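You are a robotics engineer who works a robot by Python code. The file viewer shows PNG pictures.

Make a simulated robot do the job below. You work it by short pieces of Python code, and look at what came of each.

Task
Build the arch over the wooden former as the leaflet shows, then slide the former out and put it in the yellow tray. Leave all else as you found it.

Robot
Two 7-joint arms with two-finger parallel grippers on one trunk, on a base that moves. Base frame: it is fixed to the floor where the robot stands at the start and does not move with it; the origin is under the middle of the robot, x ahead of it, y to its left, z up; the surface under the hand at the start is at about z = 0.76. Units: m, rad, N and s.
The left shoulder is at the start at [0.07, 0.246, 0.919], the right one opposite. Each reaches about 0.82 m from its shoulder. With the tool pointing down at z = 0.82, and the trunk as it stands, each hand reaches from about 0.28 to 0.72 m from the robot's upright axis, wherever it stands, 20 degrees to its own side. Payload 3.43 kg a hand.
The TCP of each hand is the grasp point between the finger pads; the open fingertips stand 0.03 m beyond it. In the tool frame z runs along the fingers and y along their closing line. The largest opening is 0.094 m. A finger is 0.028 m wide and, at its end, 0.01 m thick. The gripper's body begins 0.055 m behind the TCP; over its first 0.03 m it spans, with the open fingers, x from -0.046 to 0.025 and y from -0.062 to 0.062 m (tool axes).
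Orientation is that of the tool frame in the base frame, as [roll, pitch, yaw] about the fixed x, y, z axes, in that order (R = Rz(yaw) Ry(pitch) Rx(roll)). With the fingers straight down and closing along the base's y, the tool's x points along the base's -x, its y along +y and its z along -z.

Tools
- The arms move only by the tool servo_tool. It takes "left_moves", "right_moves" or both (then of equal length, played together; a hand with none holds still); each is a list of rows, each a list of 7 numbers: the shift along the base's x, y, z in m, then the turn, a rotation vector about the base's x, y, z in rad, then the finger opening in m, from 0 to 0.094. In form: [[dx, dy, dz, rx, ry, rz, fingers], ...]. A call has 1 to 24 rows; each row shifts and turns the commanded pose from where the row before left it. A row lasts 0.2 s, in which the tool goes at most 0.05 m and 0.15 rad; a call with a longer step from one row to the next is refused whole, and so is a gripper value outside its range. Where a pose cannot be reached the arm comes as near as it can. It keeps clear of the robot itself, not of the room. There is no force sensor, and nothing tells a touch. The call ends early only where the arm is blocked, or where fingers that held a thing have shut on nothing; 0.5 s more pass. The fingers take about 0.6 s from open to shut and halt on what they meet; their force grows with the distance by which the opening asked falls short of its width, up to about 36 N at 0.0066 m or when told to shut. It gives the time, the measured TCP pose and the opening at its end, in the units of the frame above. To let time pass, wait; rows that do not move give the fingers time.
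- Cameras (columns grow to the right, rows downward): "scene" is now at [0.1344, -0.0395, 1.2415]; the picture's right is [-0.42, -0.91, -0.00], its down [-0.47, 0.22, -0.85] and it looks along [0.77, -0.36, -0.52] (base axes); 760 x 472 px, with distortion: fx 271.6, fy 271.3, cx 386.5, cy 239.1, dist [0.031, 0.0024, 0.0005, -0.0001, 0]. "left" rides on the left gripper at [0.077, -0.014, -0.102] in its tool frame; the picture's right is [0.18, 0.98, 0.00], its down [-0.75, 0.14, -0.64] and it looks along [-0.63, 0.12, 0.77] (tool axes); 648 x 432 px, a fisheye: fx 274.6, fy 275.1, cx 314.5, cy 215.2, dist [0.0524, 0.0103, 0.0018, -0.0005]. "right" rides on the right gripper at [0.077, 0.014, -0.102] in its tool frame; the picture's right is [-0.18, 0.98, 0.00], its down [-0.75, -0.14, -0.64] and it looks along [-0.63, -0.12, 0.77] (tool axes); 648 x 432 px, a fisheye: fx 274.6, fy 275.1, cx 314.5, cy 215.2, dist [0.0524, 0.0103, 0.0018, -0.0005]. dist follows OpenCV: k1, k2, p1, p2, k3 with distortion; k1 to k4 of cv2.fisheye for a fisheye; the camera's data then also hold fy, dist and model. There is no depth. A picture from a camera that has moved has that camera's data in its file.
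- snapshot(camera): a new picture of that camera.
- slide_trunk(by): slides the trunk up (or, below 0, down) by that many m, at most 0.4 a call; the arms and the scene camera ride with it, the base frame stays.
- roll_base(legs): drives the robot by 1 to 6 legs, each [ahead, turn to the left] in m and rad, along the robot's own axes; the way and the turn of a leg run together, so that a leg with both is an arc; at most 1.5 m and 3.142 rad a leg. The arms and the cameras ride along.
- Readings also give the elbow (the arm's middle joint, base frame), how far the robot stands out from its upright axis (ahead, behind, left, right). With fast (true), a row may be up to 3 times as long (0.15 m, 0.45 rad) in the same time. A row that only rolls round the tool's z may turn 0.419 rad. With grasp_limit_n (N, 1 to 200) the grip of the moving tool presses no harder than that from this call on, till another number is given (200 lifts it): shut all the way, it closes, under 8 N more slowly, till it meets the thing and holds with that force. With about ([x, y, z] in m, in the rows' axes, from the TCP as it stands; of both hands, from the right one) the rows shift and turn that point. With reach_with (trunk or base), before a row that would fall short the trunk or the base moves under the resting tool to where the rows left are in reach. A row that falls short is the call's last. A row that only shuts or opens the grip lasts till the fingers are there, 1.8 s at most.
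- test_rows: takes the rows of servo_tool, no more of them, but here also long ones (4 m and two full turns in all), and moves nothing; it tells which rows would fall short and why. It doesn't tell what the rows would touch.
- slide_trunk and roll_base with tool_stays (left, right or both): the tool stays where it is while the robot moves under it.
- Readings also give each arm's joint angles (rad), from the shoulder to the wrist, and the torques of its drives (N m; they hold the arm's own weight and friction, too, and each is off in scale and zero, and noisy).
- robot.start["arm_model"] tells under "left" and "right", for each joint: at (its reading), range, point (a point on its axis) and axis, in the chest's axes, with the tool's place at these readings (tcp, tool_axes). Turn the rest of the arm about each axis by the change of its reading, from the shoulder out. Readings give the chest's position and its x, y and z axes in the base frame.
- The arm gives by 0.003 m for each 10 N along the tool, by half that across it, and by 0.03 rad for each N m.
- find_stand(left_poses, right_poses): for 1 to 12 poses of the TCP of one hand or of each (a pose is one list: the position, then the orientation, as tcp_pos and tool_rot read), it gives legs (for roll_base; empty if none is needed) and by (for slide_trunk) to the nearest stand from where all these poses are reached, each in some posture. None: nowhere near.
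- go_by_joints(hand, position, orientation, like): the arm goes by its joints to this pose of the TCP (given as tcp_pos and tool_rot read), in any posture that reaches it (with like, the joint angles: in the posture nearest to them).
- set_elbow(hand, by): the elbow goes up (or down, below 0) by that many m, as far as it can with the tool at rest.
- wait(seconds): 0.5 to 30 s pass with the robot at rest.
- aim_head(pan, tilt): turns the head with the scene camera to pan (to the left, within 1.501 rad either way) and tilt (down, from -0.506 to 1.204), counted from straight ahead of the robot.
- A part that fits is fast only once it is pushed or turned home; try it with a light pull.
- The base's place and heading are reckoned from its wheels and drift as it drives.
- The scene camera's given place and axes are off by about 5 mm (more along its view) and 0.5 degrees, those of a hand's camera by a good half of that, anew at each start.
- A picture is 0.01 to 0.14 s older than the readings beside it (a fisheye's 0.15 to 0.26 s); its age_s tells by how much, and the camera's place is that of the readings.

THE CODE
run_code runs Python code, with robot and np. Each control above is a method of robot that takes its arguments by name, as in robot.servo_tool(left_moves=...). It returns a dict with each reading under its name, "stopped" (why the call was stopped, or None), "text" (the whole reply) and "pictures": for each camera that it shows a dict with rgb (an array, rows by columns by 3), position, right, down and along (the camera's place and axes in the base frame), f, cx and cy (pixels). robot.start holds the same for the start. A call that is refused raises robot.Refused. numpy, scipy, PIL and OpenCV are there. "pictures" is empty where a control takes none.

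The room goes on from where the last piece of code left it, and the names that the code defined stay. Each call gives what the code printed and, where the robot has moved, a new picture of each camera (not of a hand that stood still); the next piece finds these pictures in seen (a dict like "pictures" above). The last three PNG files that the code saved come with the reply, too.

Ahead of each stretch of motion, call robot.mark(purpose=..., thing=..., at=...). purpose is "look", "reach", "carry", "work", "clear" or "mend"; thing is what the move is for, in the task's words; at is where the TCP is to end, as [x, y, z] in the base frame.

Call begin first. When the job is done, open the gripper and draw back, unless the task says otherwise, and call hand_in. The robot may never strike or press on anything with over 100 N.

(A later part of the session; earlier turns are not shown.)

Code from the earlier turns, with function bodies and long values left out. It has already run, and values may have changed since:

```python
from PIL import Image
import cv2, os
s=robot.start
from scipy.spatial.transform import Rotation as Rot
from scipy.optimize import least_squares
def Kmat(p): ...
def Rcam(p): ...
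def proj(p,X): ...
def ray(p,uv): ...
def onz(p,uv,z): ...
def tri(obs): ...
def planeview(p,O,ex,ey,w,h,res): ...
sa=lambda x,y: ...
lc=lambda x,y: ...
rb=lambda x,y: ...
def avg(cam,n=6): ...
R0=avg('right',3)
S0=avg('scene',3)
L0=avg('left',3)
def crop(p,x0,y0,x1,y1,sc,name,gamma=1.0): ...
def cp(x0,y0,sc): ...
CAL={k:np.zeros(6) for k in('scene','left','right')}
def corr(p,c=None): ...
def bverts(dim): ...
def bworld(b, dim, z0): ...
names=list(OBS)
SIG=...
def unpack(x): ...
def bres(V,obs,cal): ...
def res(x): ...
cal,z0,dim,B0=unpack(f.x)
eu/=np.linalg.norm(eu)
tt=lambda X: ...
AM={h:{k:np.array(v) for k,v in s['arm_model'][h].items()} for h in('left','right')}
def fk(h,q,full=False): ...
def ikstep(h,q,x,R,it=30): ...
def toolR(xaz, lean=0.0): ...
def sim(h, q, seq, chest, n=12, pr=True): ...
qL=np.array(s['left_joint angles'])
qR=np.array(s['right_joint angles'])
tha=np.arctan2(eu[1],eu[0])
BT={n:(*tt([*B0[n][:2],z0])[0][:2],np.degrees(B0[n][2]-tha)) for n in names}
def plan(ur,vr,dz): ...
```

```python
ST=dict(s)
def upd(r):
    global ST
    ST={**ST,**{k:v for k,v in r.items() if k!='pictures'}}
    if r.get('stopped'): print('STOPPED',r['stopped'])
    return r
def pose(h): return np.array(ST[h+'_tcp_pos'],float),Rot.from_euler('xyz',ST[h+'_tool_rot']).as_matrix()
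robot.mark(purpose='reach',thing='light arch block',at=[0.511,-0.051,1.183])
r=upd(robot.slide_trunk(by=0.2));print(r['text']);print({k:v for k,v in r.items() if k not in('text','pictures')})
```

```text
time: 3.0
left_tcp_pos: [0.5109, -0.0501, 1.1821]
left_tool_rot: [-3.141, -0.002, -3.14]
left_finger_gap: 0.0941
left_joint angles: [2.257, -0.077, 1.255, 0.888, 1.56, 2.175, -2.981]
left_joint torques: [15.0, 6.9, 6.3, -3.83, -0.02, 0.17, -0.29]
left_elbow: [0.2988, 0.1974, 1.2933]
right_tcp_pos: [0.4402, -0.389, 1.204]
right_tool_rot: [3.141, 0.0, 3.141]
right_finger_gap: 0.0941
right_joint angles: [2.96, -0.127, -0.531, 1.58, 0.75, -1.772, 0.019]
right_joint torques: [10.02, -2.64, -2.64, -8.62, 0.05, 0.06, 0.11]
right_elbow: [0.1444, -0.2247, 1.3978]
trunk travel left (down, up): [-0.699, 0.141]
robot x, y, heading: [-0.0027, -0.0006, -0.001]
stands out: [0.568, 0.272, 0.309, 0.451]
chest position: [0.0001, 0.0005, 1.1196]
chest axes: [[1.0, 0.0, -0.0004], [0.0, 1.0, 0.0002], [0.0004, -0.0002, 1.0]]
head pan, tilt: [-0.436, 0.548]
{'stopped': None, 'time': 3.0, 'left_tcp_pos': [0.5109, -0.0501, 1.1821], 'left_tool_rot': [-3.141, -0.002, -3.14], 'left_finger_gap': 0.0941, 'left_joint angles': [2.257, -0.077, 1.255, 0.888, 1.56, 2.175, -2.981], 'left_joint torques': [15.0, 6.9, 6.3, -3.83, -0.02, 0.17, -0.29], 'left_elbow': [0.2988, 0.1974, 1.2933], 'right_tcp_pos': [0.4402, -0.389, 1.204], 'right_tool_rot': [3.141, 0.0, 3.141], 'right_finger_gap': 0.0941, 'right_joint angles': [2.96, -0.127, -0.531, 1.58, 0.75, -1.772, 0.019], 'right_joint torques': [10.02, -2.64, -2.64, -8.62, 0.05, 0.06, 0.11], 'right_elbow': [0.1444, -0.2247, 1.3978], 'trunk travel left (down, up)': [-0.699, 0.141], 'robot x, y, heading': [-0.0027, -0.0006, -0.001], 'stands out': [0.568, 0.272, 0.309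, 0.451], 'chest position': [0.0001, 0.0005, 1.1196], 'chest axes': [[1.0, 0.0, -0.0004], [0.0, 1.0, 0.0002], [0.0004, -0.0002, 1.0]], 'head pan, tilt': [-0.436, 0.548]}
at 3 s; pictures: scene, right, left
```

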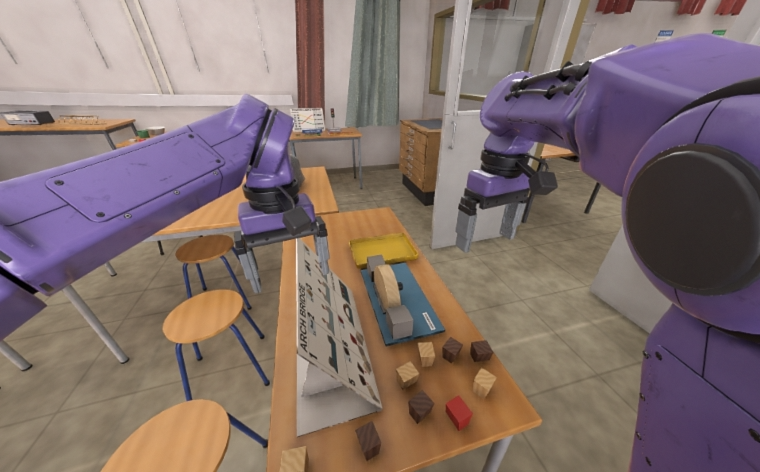

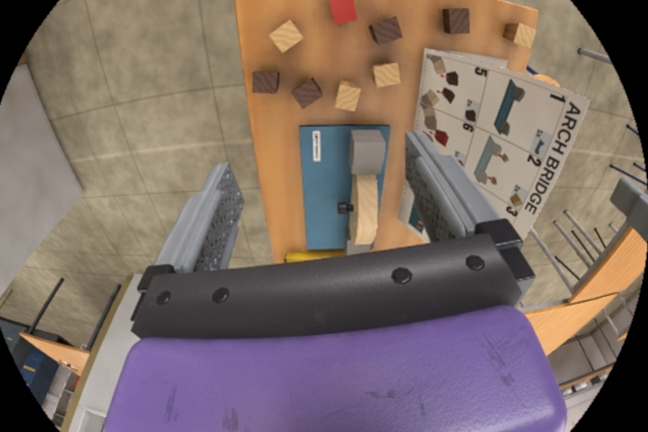

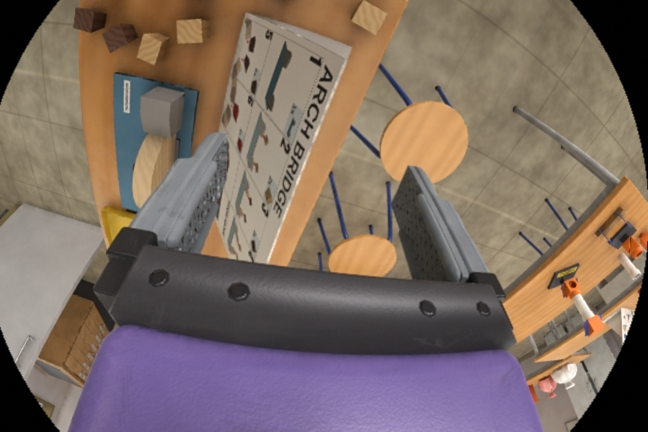

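```python
from scipy.spatial.transform import Slerp
from scipy.ndimage import gaussian_filter1d, map_coordinates
def grab(cam,n=2):
    p=avg(cam,n);p['cam']=cam;p['hands']={h:(*pose(h),ST[h+'_finger_gap']) for h in('left','right')};return p
for p in(S0,R0,L0): p['hands']={h:(np.array(s[h+'_tcp_pos']),Rot.from_euler('xyz',s[h+'_tool_rot']).as_matrix(),.094) for h in('left','right')}
S1,R1,L1p=grab('scene'),grab('right'),grab('left')
def dense(wps,v,w,smooth):
    P=np.array([q[0] for q in wps],float);Q=Rot.from_matrix([q[1] for q in wps]);G=np.array([q[2] for q in wps],float)
    c=[max(np.linalg.norm(P[i+1]-P[i])/v,(Q[i+1]*Q[i].inv()).magnitude()/w,1e-3) for i in range(len(P)-1)]
    T=np.r_[0,np.cumsum(c)];N=400;t=np.linspace(0,T[-1],N);t[-1]=T[-1]
    q=Slerp(T,Q)(t).as_quat()
    for i in range(1,N):
        if q[i]@q[i-1]<0:q[i]*=-1
    X=np.c_[np.array([np.interp(t,T,P[:,k]) for k in range(3)]).T,q,np.interp(t,T,G)]
    if smooth>0 and len(wps)>2:
        E=np.r_[2*X[0]-X[:0:-1],X,2*X[-1]-X[-2::-1]]
        X=gaussian_filter1d(E,min(smooth/T[-1]*N,N/5),axis=0)[N-1:2*N-1]
    return X,T[-1]
GR={'left':.094,'right':.094}
def mkrows(h,wps,v=0.04,w=0.135,n=None,smooth=0.6,start=None):
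    st=start or (*pose(h),GR[h])
    X,T=dense([st]+list(wps),v,w,smooth)
    def prof(n):
        a=np.ones(n)
        if n>=3:a[0]=.55;a[-1]=.4
        if n>=5:a[-2]=.8
        return a
    if n is None:
        n=1
        while prof(n).sum()<T:n+=1
    a=prof(n);f=np.r_[0,np.cumsum(a)]/a.sum()*(len(X)-1)
    Y=np.array([np.interp(f,np.arange(len(X)),X[:,k]) for k in range(8)]).T;Q=Rot.from_quat(Y[:,3:7])
    return [[*map(float,Y[i+1,:3]-Y[i,:3]),*map(float,(Q[i+1]*Q[i].inv()).as_rotvec()),float(np.clip(Y[i+1,7],0,.094))] for i in range(n)]
def both(wl,wr,**k):
    n=max(len(mkrows('left',wl,**k)),len(mkrows('right',wr,**k)))
    return dict(left_moves=mkrows('left',wl,n=n,**k),right_moves=mkrows('right',wr,n=n,**k))
def err(h,x,R):
    p,Rm=pose(h);return 'err mm',np.round((p-x)*1e3,1),'deg',np.round(np.degrees(Rot.from_matrix(Rm@R.T).as_rotvec()),2),'gap',ST[h+'_finger_gap'],'q',ST[h+'_joint angles']
def move(h,wps,extra={},**k):
    rows=mkrows(h,wps,**k);r=upd(robot.servo_tool(**{h+'_moves':rows},**extra));GR[h]=rows[-1][6]
    print(h,len(rows),'rows',*err(h,*wps[-1][:2]));return r
def test(h,wps,**k):
    rows=mkrows(h,wps,**k)
    if len(rows)>24: k['n']=24;rows=mkrows(h,wps,**k)
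    print(len(rows),robot.test_rows(**{h+'_moves':rows})['text'])
up=np.array([0,0,1.])
def grasp(xy,xaz,lean,htip=0.017):
    R=toolR(xaz,lean);xh=np.array([np.cos(np.radians(xaz)),np.sin(np.radians(xaz)),0])
    tip=np.array([xy[0],xy[1],z0+htip])-xh*0.002*lean/30
    return tip-0.03*R[:,2],R
gl=grasp(B0['L4'],np.degrees(B0['L4'][2])+90,30);print(gl[0])
wl=[([.39,.02,1.07],toolR(168,15),.08),(gl[0]+up*.07,gl[1],.066),(gl[0],gl[1],.066)]
test('left',wl)
for n,az,ln in(('L1',204.2,30),('L3',185.1,30),('L2',249.3,-30)):
    gr=grasp(B0[n],az,ln);print(n,gr[0]);test('right',[(gr[0]+up*.07,gr[1],.066),(gr[0],gr[1],.066)])
    sim('right',qR,[('',[.44,-.389,1.204],180,0),('pre',gr[0]+up*.07,az,ln),(n,gr[0],az,ln)],1.119)
```

```text
[0.4032 0.0234 0.8078]
13 every row is in reach
L1 [ 0.3717 -0.4324  0.8078]
12 every row is in reach
pre    [ 2.96  0.61 -0.74  2.27  0.96 -0.32 -2.09] err 0.0001 0.0001 elbow [ 0.13 -0.43  1.34]
L1     [ 2.96  0.96 -0.74  2.18  0.53 -0.07 -1.99] err 0.0002 0.0002 elbow [ 0.12 -0.49  1.26]
L3 [ 0.4661 -0.2654  0.8078]
12 every row is in reach
pre    [ 2.61  0.4   0.03  2.3   0.6   0.33 -1.17] err 0.0001 0.0001 elbow [ 0.23 -0.36  1.33]
L3     [ 2.33  0.55  0.12  2.21  0.35  0.52 -1.16] err 0.0001 0.0001 elbow [ 0.27 -0.4   1.27]
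L2 [ 0.5172 -0.3289  0.8078]
13 every row is in reach
pre    [ 2.22 -0.29 -0.25  1.56  0.14 -1.06 -0.79] err 0.0000 0.0000 elbow [ 0.31 -0.17  1.27]
L2     [ 2.04 -0.28 -0.27  1.47  0.11 -0.96 -0.76] err 0.0000 0.0000 elbow [ 0.33 -0.17  1.22]
at 3 s; pictures: scene
```

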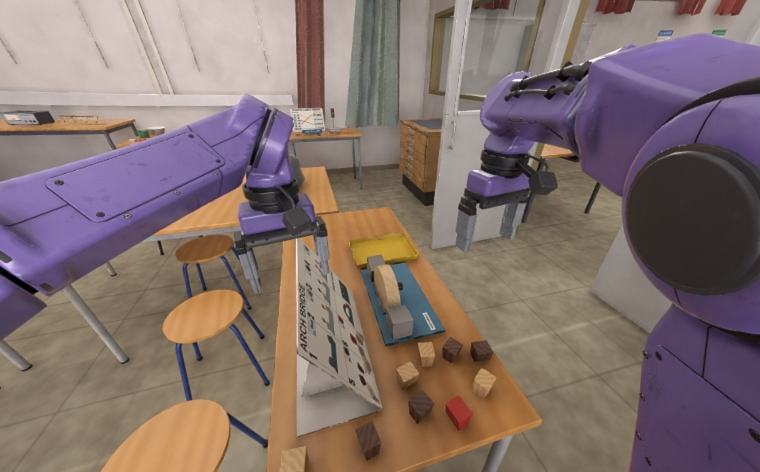

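```python
gr=grasp(B0['L1'],204.2,15)
rf=lambda u,v,z:[v+.28,-(u-.52),z]
sim('right',qR,[('',[.44,-.389,1.204],180,0),('pre',gr[0]+up*.07,204,15),('L1',gr[0],204,15),('',gr[0]+up*.07,204,15),('carry',[.42,-.15,1.0],90,-40),('P9',rf(.585,.24,.853),90,-52)],1.119)
wl=[([.39,.02,1.07],toolR(168,15),.08),(gl[0]+up*.055,gl[1],.066)]
wr=[(gr[0]+up*.055,gr[1],.066)]
mv=both(wl,wr);t=robot.test_rows(**mv)['text'];print(len(mv['left_moves']),t)
if t.startswith('every'):
    robot.mark(purpose='reach',thing='light arch blocks',at=list(map(float,gl[0])))
    r=upd(robot.servo_tool(**mv));GR.update(left=.066,right=.066)
    print(r['text']);print(err('left',*wl[-1][:2]),err('right',*wr[-1][:2]))
```

```text
pre    [ 2.81  0.42 -0.57  2.21  0.37 -0.37 -1.28] err 0.0000 0.0000 elbow [ 0.18 -0.38  1.35]
L1     [ 2.62  0.61 -0.49  2.14  0.31 -0.17 -1.38] err 0.0001 0.0001 elbow [ 0.21 -0.42  1.3 ]
carry  [ 2.81 -0.18 -0.15  2.15  1.44 -1.32  1.12] err 0.0001 0.0000 elbow [ 0.19 -0.2   1.38]
P9     [ 2.13 -0.1  -0.    1.62  1.63 -1.19  0.94] err 0.0000 0.0000 elbow [ 0.33 -0.22  1.25]
11 every row is in reach
time: 5.7
left_tcp_pos: [0.4038, 0.0227, 0.8637]
left_tool_rot: [3.14, 0.526, 2.872]
left_finger_gap: 0.0662
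left_joint angles: [1.902, 0.408, 1.005, 2.244, 0.599, 1.274, -1.716]
left_joint torques: [11.3, 0.71, 8.71, 0.2, -0.58, 0.06, -0.28]
left_elbow: [0.338, 0.3382, 1.1947]
right_tcp_pos: [0.3783, -0.4306, 0.8671]
right_tool_rot: [-3.139, 0.264, -2.722]
right_finger_gap: 0.067
right_joint angles: [2.744, 0.426, -0.565, 2.194, 0.517, -0.339, -1.435]
right_joint torques: [8.86, -7.94, 0.1, -4.51, 0.13, 0.17, 0.13]
right_elbow: [0.1944, -0.3782, 1.3471]
left joints allow a turn about the tool's z of: [2.094, -6.283]
right joints allow a turn about the tool's z of: [4.887, -2.618]
trunk travel left (down, up): [-0.699, 0.141]
robot x, y, heading: [-0.0027, -0.0006, -0.001]
stands out: [0.441, 0.272, 0.409, 0.51]
chest position: [0.0004, -0.0009, 1.1198]
chest axes: [[1.0, 0.0, 0.0], [0.0, 1.0, 0.0001], [0.0, -0.0001, 1.0]]
head pan, tilt: [-0.436, 0.548]
('err mm', array([ 0.6, -0.7,  0.9]), 'deg', array([ 0.04, -0.15,  0.01]), 'gap', 0.0662, 'q', [1.902, 0.408, 1.005, 2.244, 0.599, 1.274, -1.716]) ('err mm', array([ 0.9, -0.7,  1.3]), 'deg', array([-0.08, -0.17, -0.2 ]), 'gap', 0.067, 'q', [2.744, 0.426, -0.565, 2.194, 0.517, -0.339, -1.435])
at 6 s; pictures: scene, right, left
```

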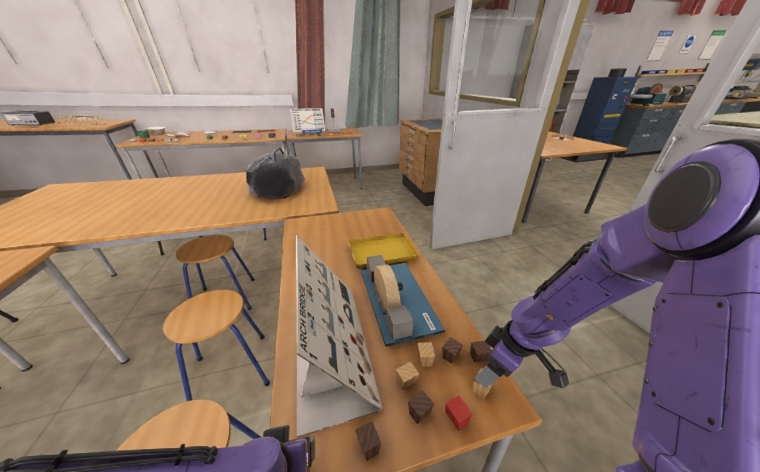

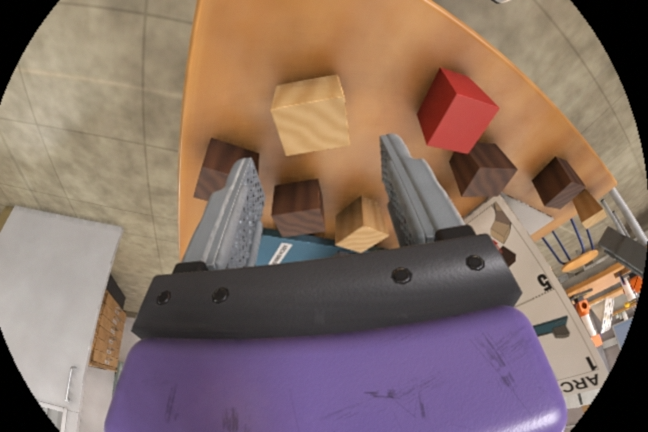

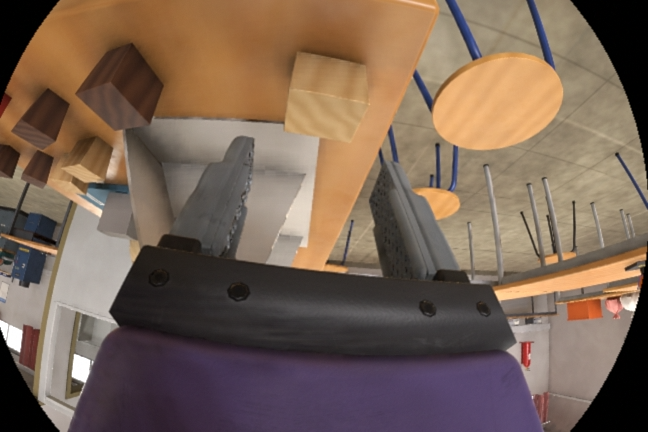

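```python
R2,L2p=grab('right'),grab('left')
from scipy.spatial import ConvexHull
def prism_edges(n): # vertices 0..n-1 on one cap, n..2n-1 on the other
    return [(i,(i+1)%n) for i in range(n)]+[(n+i,n+(i+1)%n) for i in range(n)]+[(i,n+i) for i in range(n)]
def box(lo,hi):
    return np.array([[x,y,z] for z in(lo[2],hi[2]) for x,y in((lo[0],lo[1]),(hi[0],lo[1]),(hi[0],hi[1]),(lo[0],hi[1]))])
def handboxes(x,R,g,m=0.0015):
    bs=[box([-.014-m,g/2-m/3,-.056],[.014+m,g/2+.014+m,.03+m]),box([-.014-m,-g/2-.014-m,-.056],[.014+m,-g/2+m/3,.03+m]),box([-.046,-.056,-.11],[.026,.056,-.053])]
    return [b@R.T+x for b in bs]
def hidden(C,X,hulls,eps=4e-4):
    d=X-C;Ln=np.linalg.norm(d,axis=1);out=np.zeros(len(X),bool)
    for E in hulls:
        a=E[:,:3]@C+E[:,3];b=d@E[:,:3].T
        with np.errstate(divide='ignore',invalid='ignore'): t=-a/b
        t0=np.where(b<0,t,-9).max(1);t1=np.where(b>0,t,9).min(1)
        out|=(np.minimum(t1,1)-np.maximum(t0,0))*Ln>eps
    return out
def inpic(p,uv,m=4):
    H,W=p['rgb'].shape[:2];ok=(uv[:,0]>m)&(uv[:,0]<W-1-m)&(uv[:,1]>m)&(uv[:,1]<H-1-m)
    if p['model']=='fisheye': ok&=np.hypot(uv[:,0]-p['cx'],uv[:,1]-p['cy'])<322
    return ok
def hulls_of(p,Vs):
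    return [ConvexHull(V).equations for V in list(Vs)+[b for h in p['hands'].values() for b in handboxes(*h)]]
def samples(pc,V,hulls,step=3,edges=None):
    I=[]
    uv=proj(pc,V)
    for a,b in (edges or prism_edges(len(V)//2)):
        l=np.linalg.norm(uv[a]-uv[b])
        if l<7 or l>900: continue
        for t in np.linspace(2.5/l,1-2.5/l,max(1,int((l-5)/step)+1)): I.append((a,b,t))
    if not I: return np.zeros((0,3))
    I=np.array(I);X=sx(V,I)
    return I[~hidden(pc['position'],X,hulls)&inpic(pc,proj(pc,X))&((X-pc['position'])@pc['along']>0.01)]
def sx(V,I,dt=0): t=I[:,2:3]+dt;return V[I[:,0].astype(int)]*(1-t)+V[I[:,1].astype(int)]*t
def measure(pc,V,hulls,rng=3,thr=3.5,step=3,edges=None):
    I=samples(pc,V,hulls,step,edges)
    if not len(I): return None
    u=proj(pc,sx(V,I));d=proj(pc,sx(V,I,.01))-u;d/=np.linalg.norm(d,axis=1)[:,None];n=np.c_[-d[:,1],d[:,0]]
    o=np.arange(-rng-1,rng+1.01,.25);img=pc['rgb'].astype(float);pr=0
    for e in(-1.2,0,1.2):
        q=u[:,None]+n[:,None]*o[None,:,None]+d[:,None]*e
        pr=pr+np.stack([map_coordinates(img[...,c],[q[...,1],q[...,0]],order=1,mode='nearest') for c in range(3)],-1)/3
    g=np.linalg.norm(gaussian_filter1d(pr,2.2,axis=1,order=1,mode='nearest'),axis=2)*4
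    pk=(g[:,1:-1]>g[:,:-2])&(g[:,1:-1]>=g[:,2:])&(np.abs(o[1:-1])<=rng)
    sc=np.where(pk,g[:,1:-1]*np.exp(-.5*(o[1:-1]/rng)**2),0);k=sc.argmax(1)+1;ii=np.arange(len(I))
    a,b,c=g[ii,k-1],g[ii,k],g[ii,k+1];off=o[k]+.25*.5*(a-c)/(a-2*b+c-1e-9);ok=(sc.max(1)>0)&(b>thr)
    if not ok.any(): return None
    return dict(I=I[ok],q=(u+n*off[:,None])[ok],n=n[ok],w=np.clip(b[ok]/15,.2,1))
def eres(pc,V,m): return ((proj(pc,sx(V,m['I']))-m['q'])*m['n']).sum(1)*m['w']
def overlay(p,Vs,bb=None,sc=3,name=None,gamma=.75,hands=False,pts=None,pc=None):
    pc=pc or corr(p);H,W=p['rgb'].shape[:2];bb=bb or (0,0,W,H)
    a=(255*(p['rgb']/255.)**gamma).astype(np.uint8)
    im=np.array(Image.fromarray(a).crop(bb).resize(((bb[2]-bb[0])*sc,(bb[3]-bb[1])*sc),Image.BICUBIC));hl=hulls_of(p,Vs)
    def dots(X,col,r=1):
        for u in (proj(pc,X)+.5-bb[:2])*sc-.5:
            if np.abs(u).max()<1e4: cv2.circle(im,(int(round(u[0])),int(round(u[1]))),r,col,-1)
    for V in Vs:
        I=samples(pc,V,hl,step=9/sc)
        if len(I):dots(sx(V,I),(0,255,0))
    if hands:
        for h in p['hands'].values():
            for V in handboxes(*h,m=0)[:2]:
                I=samples(pc,V,[],step=9/sc)
                if len(I):dots(sx(V,I),(255,0,0))
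    if pts is not None:dots(np.array(pts),(0,0,255),2)
    if name:Image.fromarray(im).save(name)
    return im
PICS=[S0,R0,L0,S1,R1,L1p,R2,L2p]
x=np.r_[np.concatenate(list(CAL.values())),z0,dim,np.concatenate([B0[n] for n in names])]
for rng in(5,3,2,1.5):
    cal,z_,dm,B=unpack(x);Vs={n:bworld(B[n],dm,z_) for n in names};M=[]
    for p in PICS:
        hl=hulls_of(p,Vs.values());pc=corr(p,cal[p['cam']])
        M.append({n:m for n in names if (m:=measure(pc,Vs[n],hl,rng=rng if (p is R2 or p is L2p) else min(rng,2))) is not None})
    def res(x):
        cal,z_,dm,B=unpack(x);Vs={n:bworld(B[n],dm,z_) for n in names};o=[]
        for p,ms in zip(PICS,M):
            pc=corr(p,cal[p['cam']]);o+=[eres(pc,Vs[n],m)/.4 for n,m in ms.items()]
        return np.concatenate(o+[cal[k]/SIG[k] for k in cal])
    f=least_squares(res,x,loss='cauchy',x_scale=0.01,max_nfev=15);x=f.x
    print(rng,np.median(np.abs(f.fun))*.4,x[18:23])
cal,z_,dm,B=unpack(x);print(cal)
for n in names:print(n,(B[n]-B0[n])*[1e3,1e3,57.3])
CAL.update(cal);z0=z_;dim=dm;B0=B
Vs=[bworld(B0[n],dim,z0) for n in names]
overlay(R2,Vs,(170,40,520,290),4,'a.png',hands=True);overlay(L2p,Vs,(70,20,470,290),4,'b.png',hands=True);
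```

```text
5 0.15710002523662064 [0.76   0.0446 0.0391 0.0271 0.0409]
3 0.15839258275751872 [0.7599 0.0446 0.0392 0.0271 0.0409]
2 0.15733855156335555 [0.7599 0.0446 0.0392 0.0271 0.0409]
1.5 0.15412389875701257 [0.7599 0.0446 0.0392 0.0271 0.0409]
{'scene': array([ 0.0064,  0.005 , -0.0039,  0.0017, -0.0043, -0.0061]), 'left': array([-0.0022, -0.0034,  0.0042, -0.0001,  0.0136, -0.0021]), 'right': array([-0.0013,  0.0009,  0.0045,  0.0009,  0.0104, -0.003 ])}
L1 [ 2.6998 -0.295   0.0983]
D1 [3.4103 0.0291 0.1091]
D2 [3.0188 0.4858 0.765 ]
L2 [1.9355 0.5144 0.0301]
L3 [1.4151 0.1333 0.2958]
D3 [ 1.2472 -0.4724  0.501 ]
K [ 2.0848 -0.7448 -0.0588]
D4 [-0.0135 -0.1098  0.8016]
L4 [-1.6965  0.4654  0.734 ]
at 6 s; pictures: a.png, b.png
```

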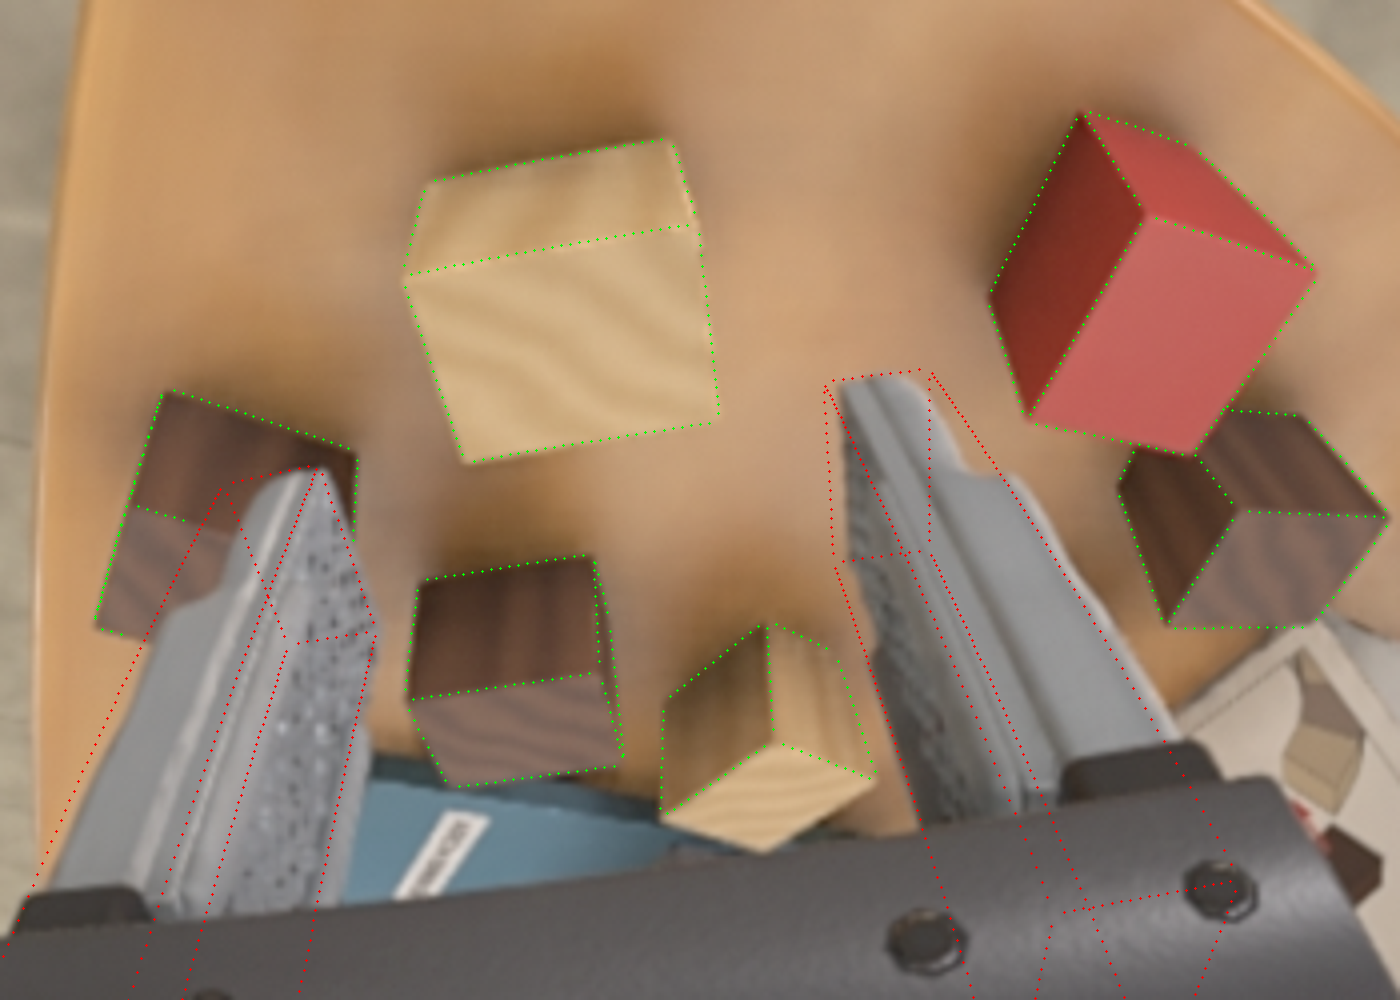

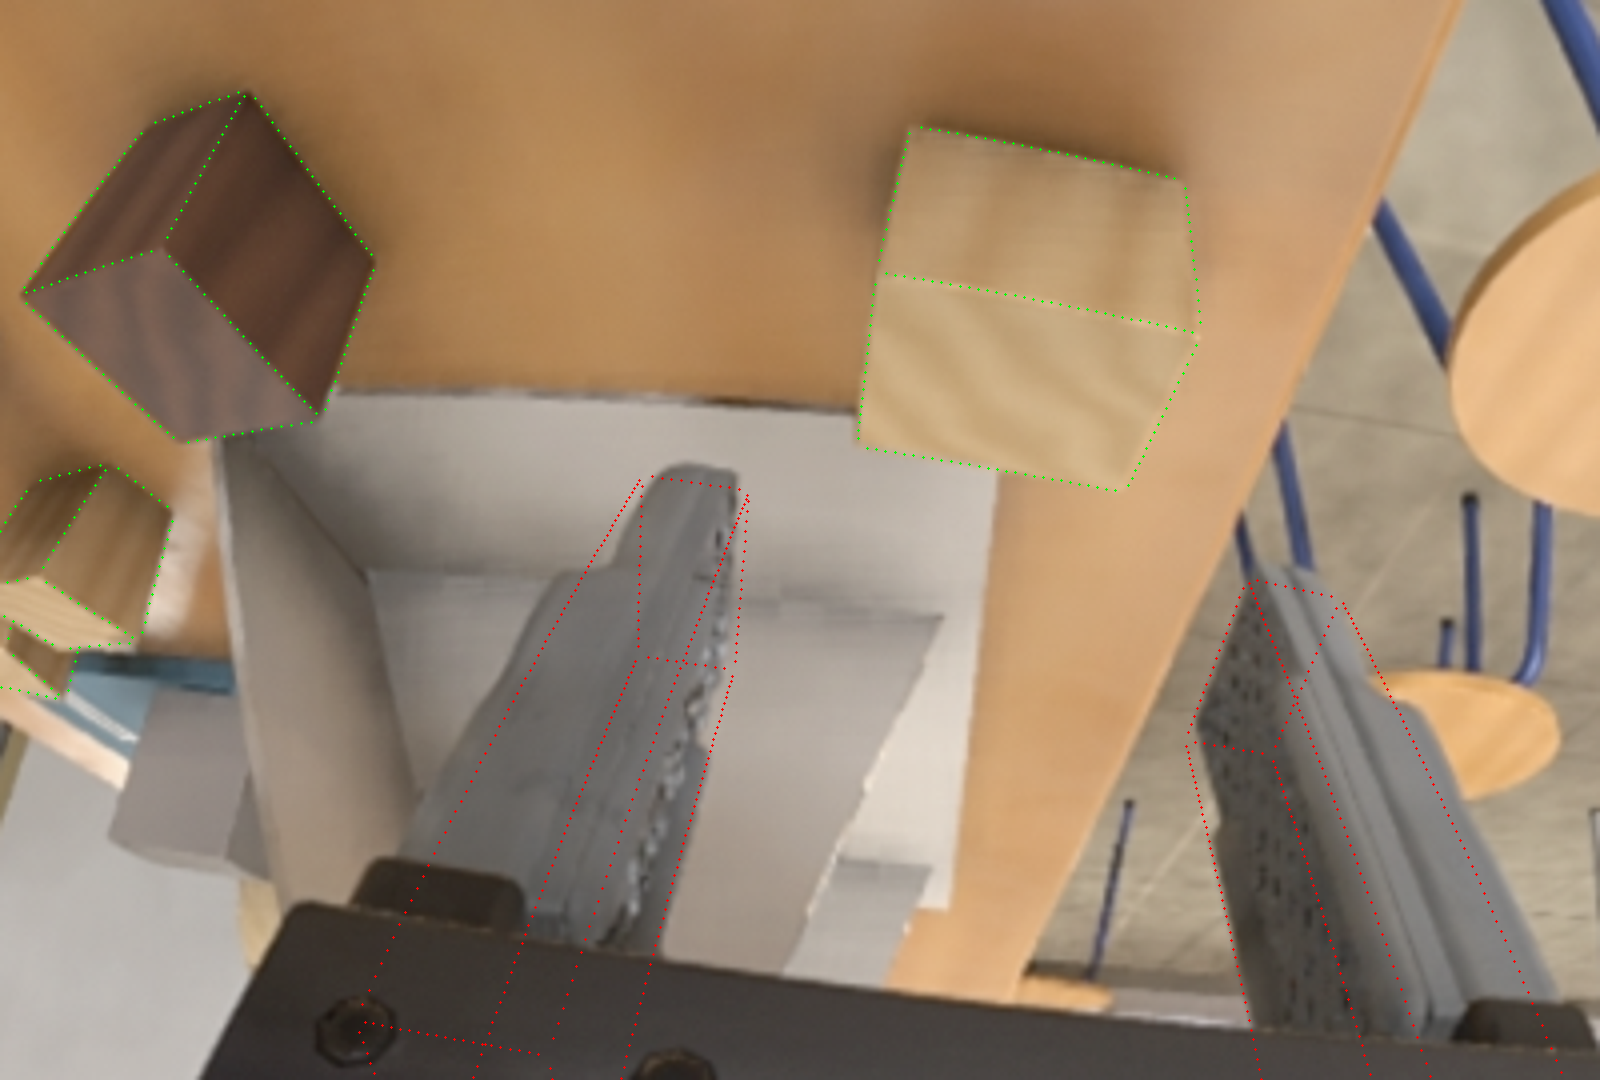

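```python
for p in PICS:
    if p['cam']!='scene':
        x_,R_,_=p['hands'][p['cam']];print(p['cam'],(p['position']-x_)@R_,Rot.from_matrix(R_.T@Rcam(p)).as_rotvec())
gl=grasp(B0['L4'],np.degrees(B0['L4'][2])+90,30,0.018);gr=grasp(B0['L1'],np.degrees(B0['L1'][2])+90,15,0.018)
mv=both([(gl[0],gl[1],.064)],[(gr[0],gr[1],.064)],v=0.02)
for k in mv: mv[k].append([0,0,0,0,0,0,.064]);mv[k].append([0,0,0,0,0,0,0.])
robot.mark(purpose='reach',thing='light arch blocks',at=list(map(float,gl[0])))
r=upd(robot.servo_tool(**mv,grasp_limit_n=20));GR.update(left=0,right=0)
print(err('left',*gl),err('right',*gr),sep='\n')
R3,L3p=grab('right'),grab('left')
overlay(R3,Vs,(170,40,520,300),4,'a.png',hands=True);overlay(L3p,Vs,(70,20,470,300),4,'b.png',hands=True);
```

```text
right [ 0.0773  0.0138 -0.1021] [-0.5054 -0.6097  1.6751]
left [ 0.0752 -0.0132 -0.1013] [-0.5808 -0.4804  1.325 ]
right [ 0.0771  0.0137 -0.1024] [-0.5034 -0.609   1.6752]
left [ 0.0747 -0.015  -0.1024] [-0.5819 -0.4821  1.3271]
right [ 0.0773  0.0132 -0.1027] [-0.5081 -0.6068  1.6753]
left [ 0.0769 -0.0142 -0.1027] [-0.5762 -0.4839  1.3249]
('err mm', array([ 1.7, -0.5, -2.5]), 'deg', array([ 0.06, -0.1 , -0.32]), 'gap', 0.0446, 'q', [1.778, 0.34, 0.908, 2.166, 0.436, 1.239, -1.599])
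('err mm', array([-0.3,  1.3, -0.1]), 'deg', array([0.24, 0.09, 0.37]), 'gap', 0.0486, 'q', [2.581, 0.6, -0.476, 2.121, 0.447, -0.175, -1.52])
at 8 s; pictures: scene, right, left, a.png, b.png
```

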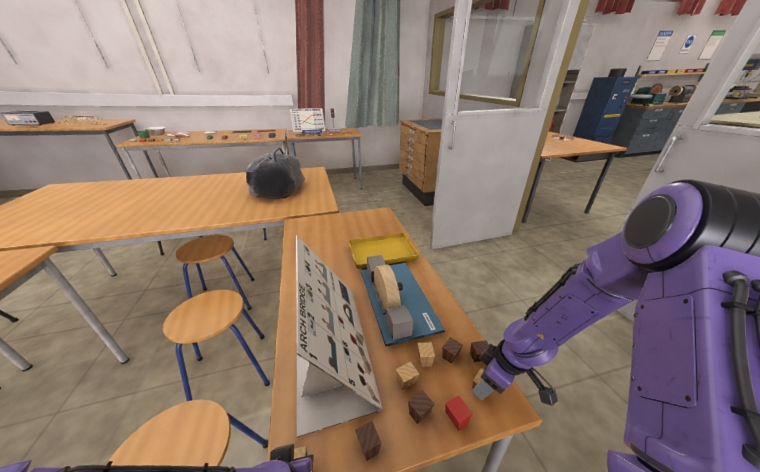

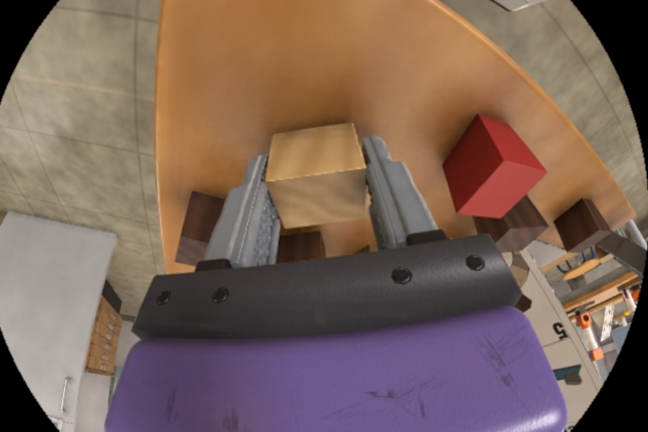

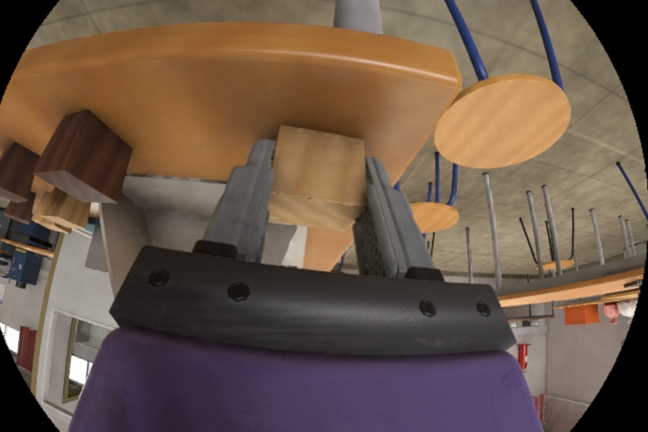

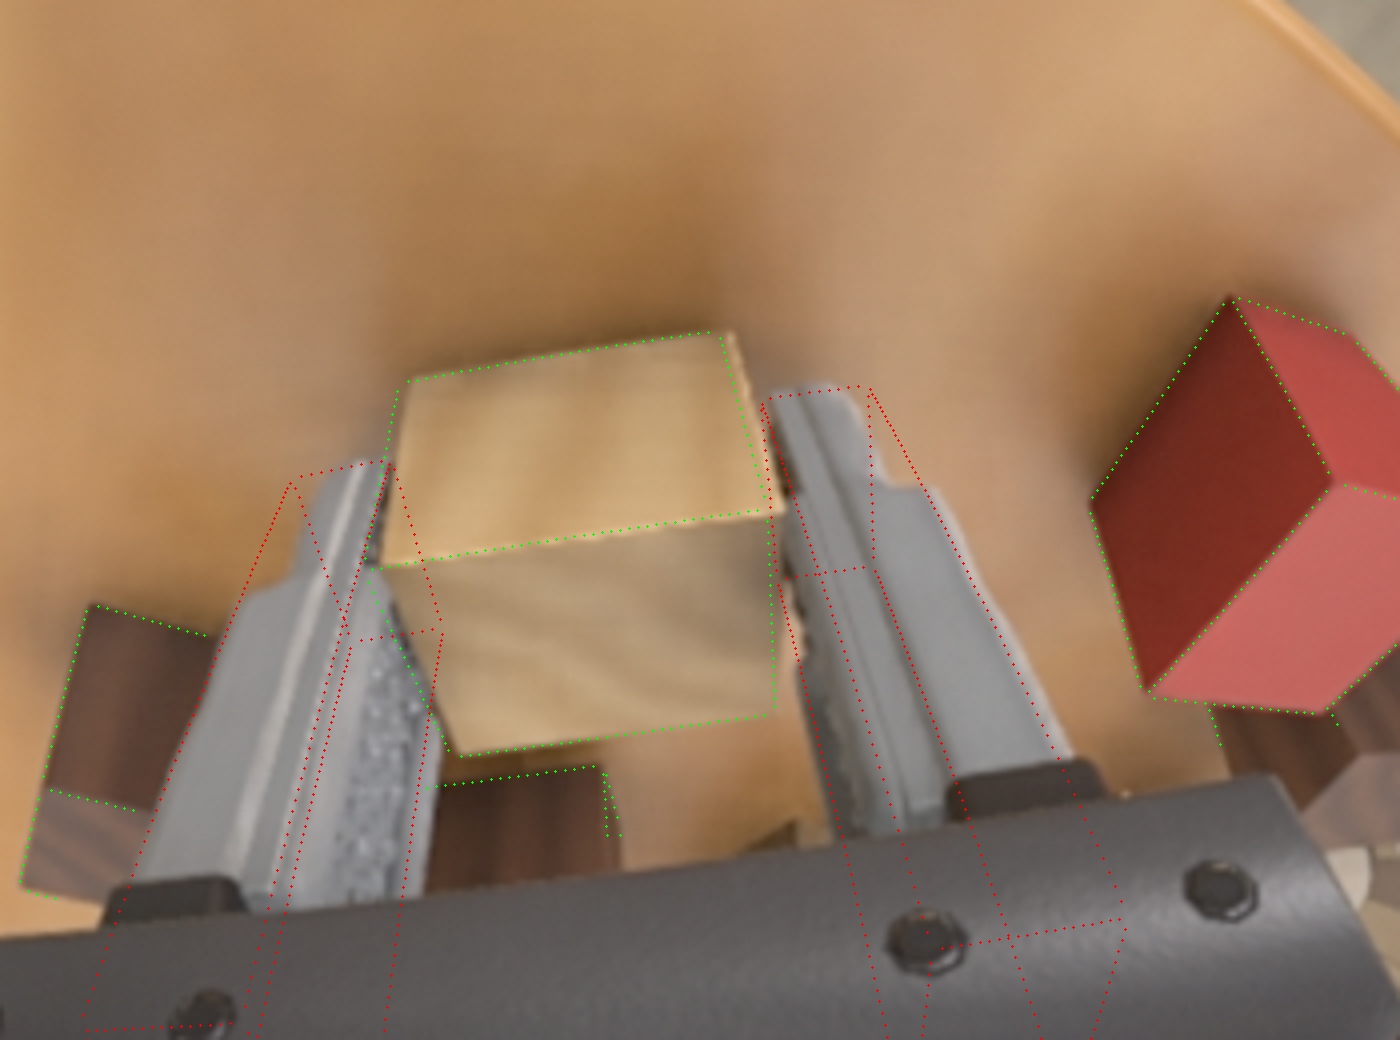

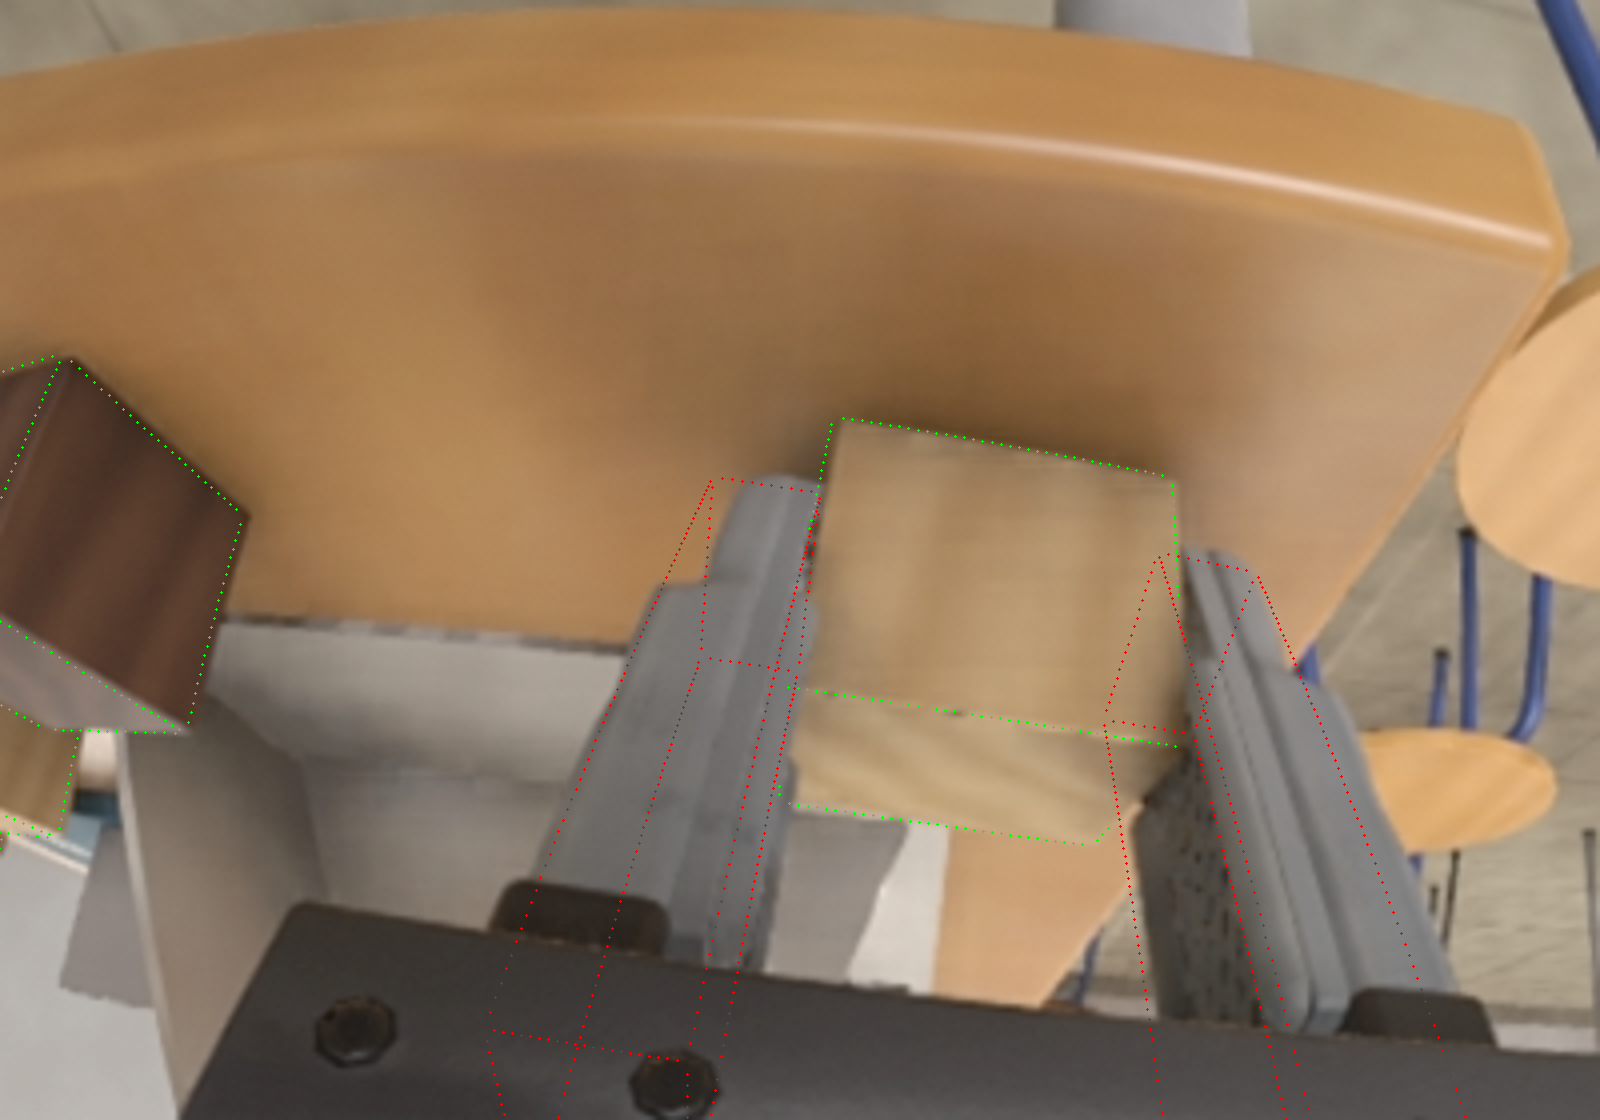

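```python
print(r['text'])
r=upd(robot.wait(seconds=0.5));print(r['text'])
R3,L3p=grab('right'),grab('left')
crop(R3,230,100,410,280,7,'a.png',.75);crop(L3p,230,100,410,280,7,'b.png',.75)
```

```text
time: 8.2
left_tcp_pos: [0.4032, 0.0232, 0.8014]
left_tool_rot: [3.14, 0.525, 2.879]
left_finger_gap: 0.0446
left_joint angles: [1.778, 0.34, 0.908, 2.166, 0.436, 1.239, -1.599]
left_joint torques: [12.01, 0.39, 8.92, 0.35, -0.54, 0.09, -0.24]
left_elbow: [0.3475, 0.3217, 1.1605]
right_tcp_pos: [0.3798, -0.4289, 0.8068]
right_tool_rot: [3.137, 0.262, -2.713]
right_finger_gap: 0.0486
right_joint angles: [2.581, 0.6, -0.476, 2.121, 0.447, -0.175, -1.52]
right_joint torques: [8.64, -8.26, 0.81, -3.91, 0.08, 0.14, 0.11]
right_elbow: [0.2133, -0.4218, 1.3033]
left joints allow a turn about the tool's z of: [2.269, -6.283]
right joints allow a turn about the tool's z of: [5.061, -2.967]
trunk travel left (down, up): [-0.699, 0.141]
robot x, y, heading: [-0.0027, -0.0006, -0.001]
stands out: [0.437, 0.272, 0.391, 0.508]
chest position: [0.0004, -0.0009, 1.1198]
chest axes: [[1.0, 0.0, 0.0], [0.0, 1.0, 0.0001], [0.0, -0.0001, 1.0]]
head pan, tilt: [-0.436, 0.548]
time: 8.7
left_tcp_pos: [0.4031, 0.023, 0.8014]
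left_tool_rot: [3.138, 0.525, 2.879]
left_finger_gap: 0.0446
left_joint angles: [1.778, 0.339, 0.908, 2.166, 0.436, 1.239, -1.599]
left_joint torques: [11.74, 0.48, 8.85, 0.8, -0.63, -0.05, -0.24]
left_elbow: [0.349, 0.3201, 1.161]
right_tcp_pos: [0.3798, -0.4289, 0.8068]
right_tool_rot: [3.137, 0.262, -2.713]
right_finger_gap: 0.0486
right_joint angles: [2.581, 0.6, -0.476, 2.121, 0.447, -0.175, -1.518]
right_joint torques: [9.0, -7.87, 0.6, -3.49, 0.08, 0.2, 0.05]
right_elbow: [0.2133, -0.4218, 1.3033]
trunk travel left (down, up): [-0.699, 0.141]
robot x, y, heading: [-0.0027, -0.0006, -0.001]
stands out: [0.437, 0.272, 0.391, 0.508]
chest position: [0.0005, -0.0009, 1.1198]
chest axes: [[1.0, 0.0, 0.0], [0.0, 1.0, 0.0], [0.0, 0.0, 1.0]]
head pan, tilt: [-0.436, 0.548]
at 9 s; pictures: scene, a.png, b.png
```

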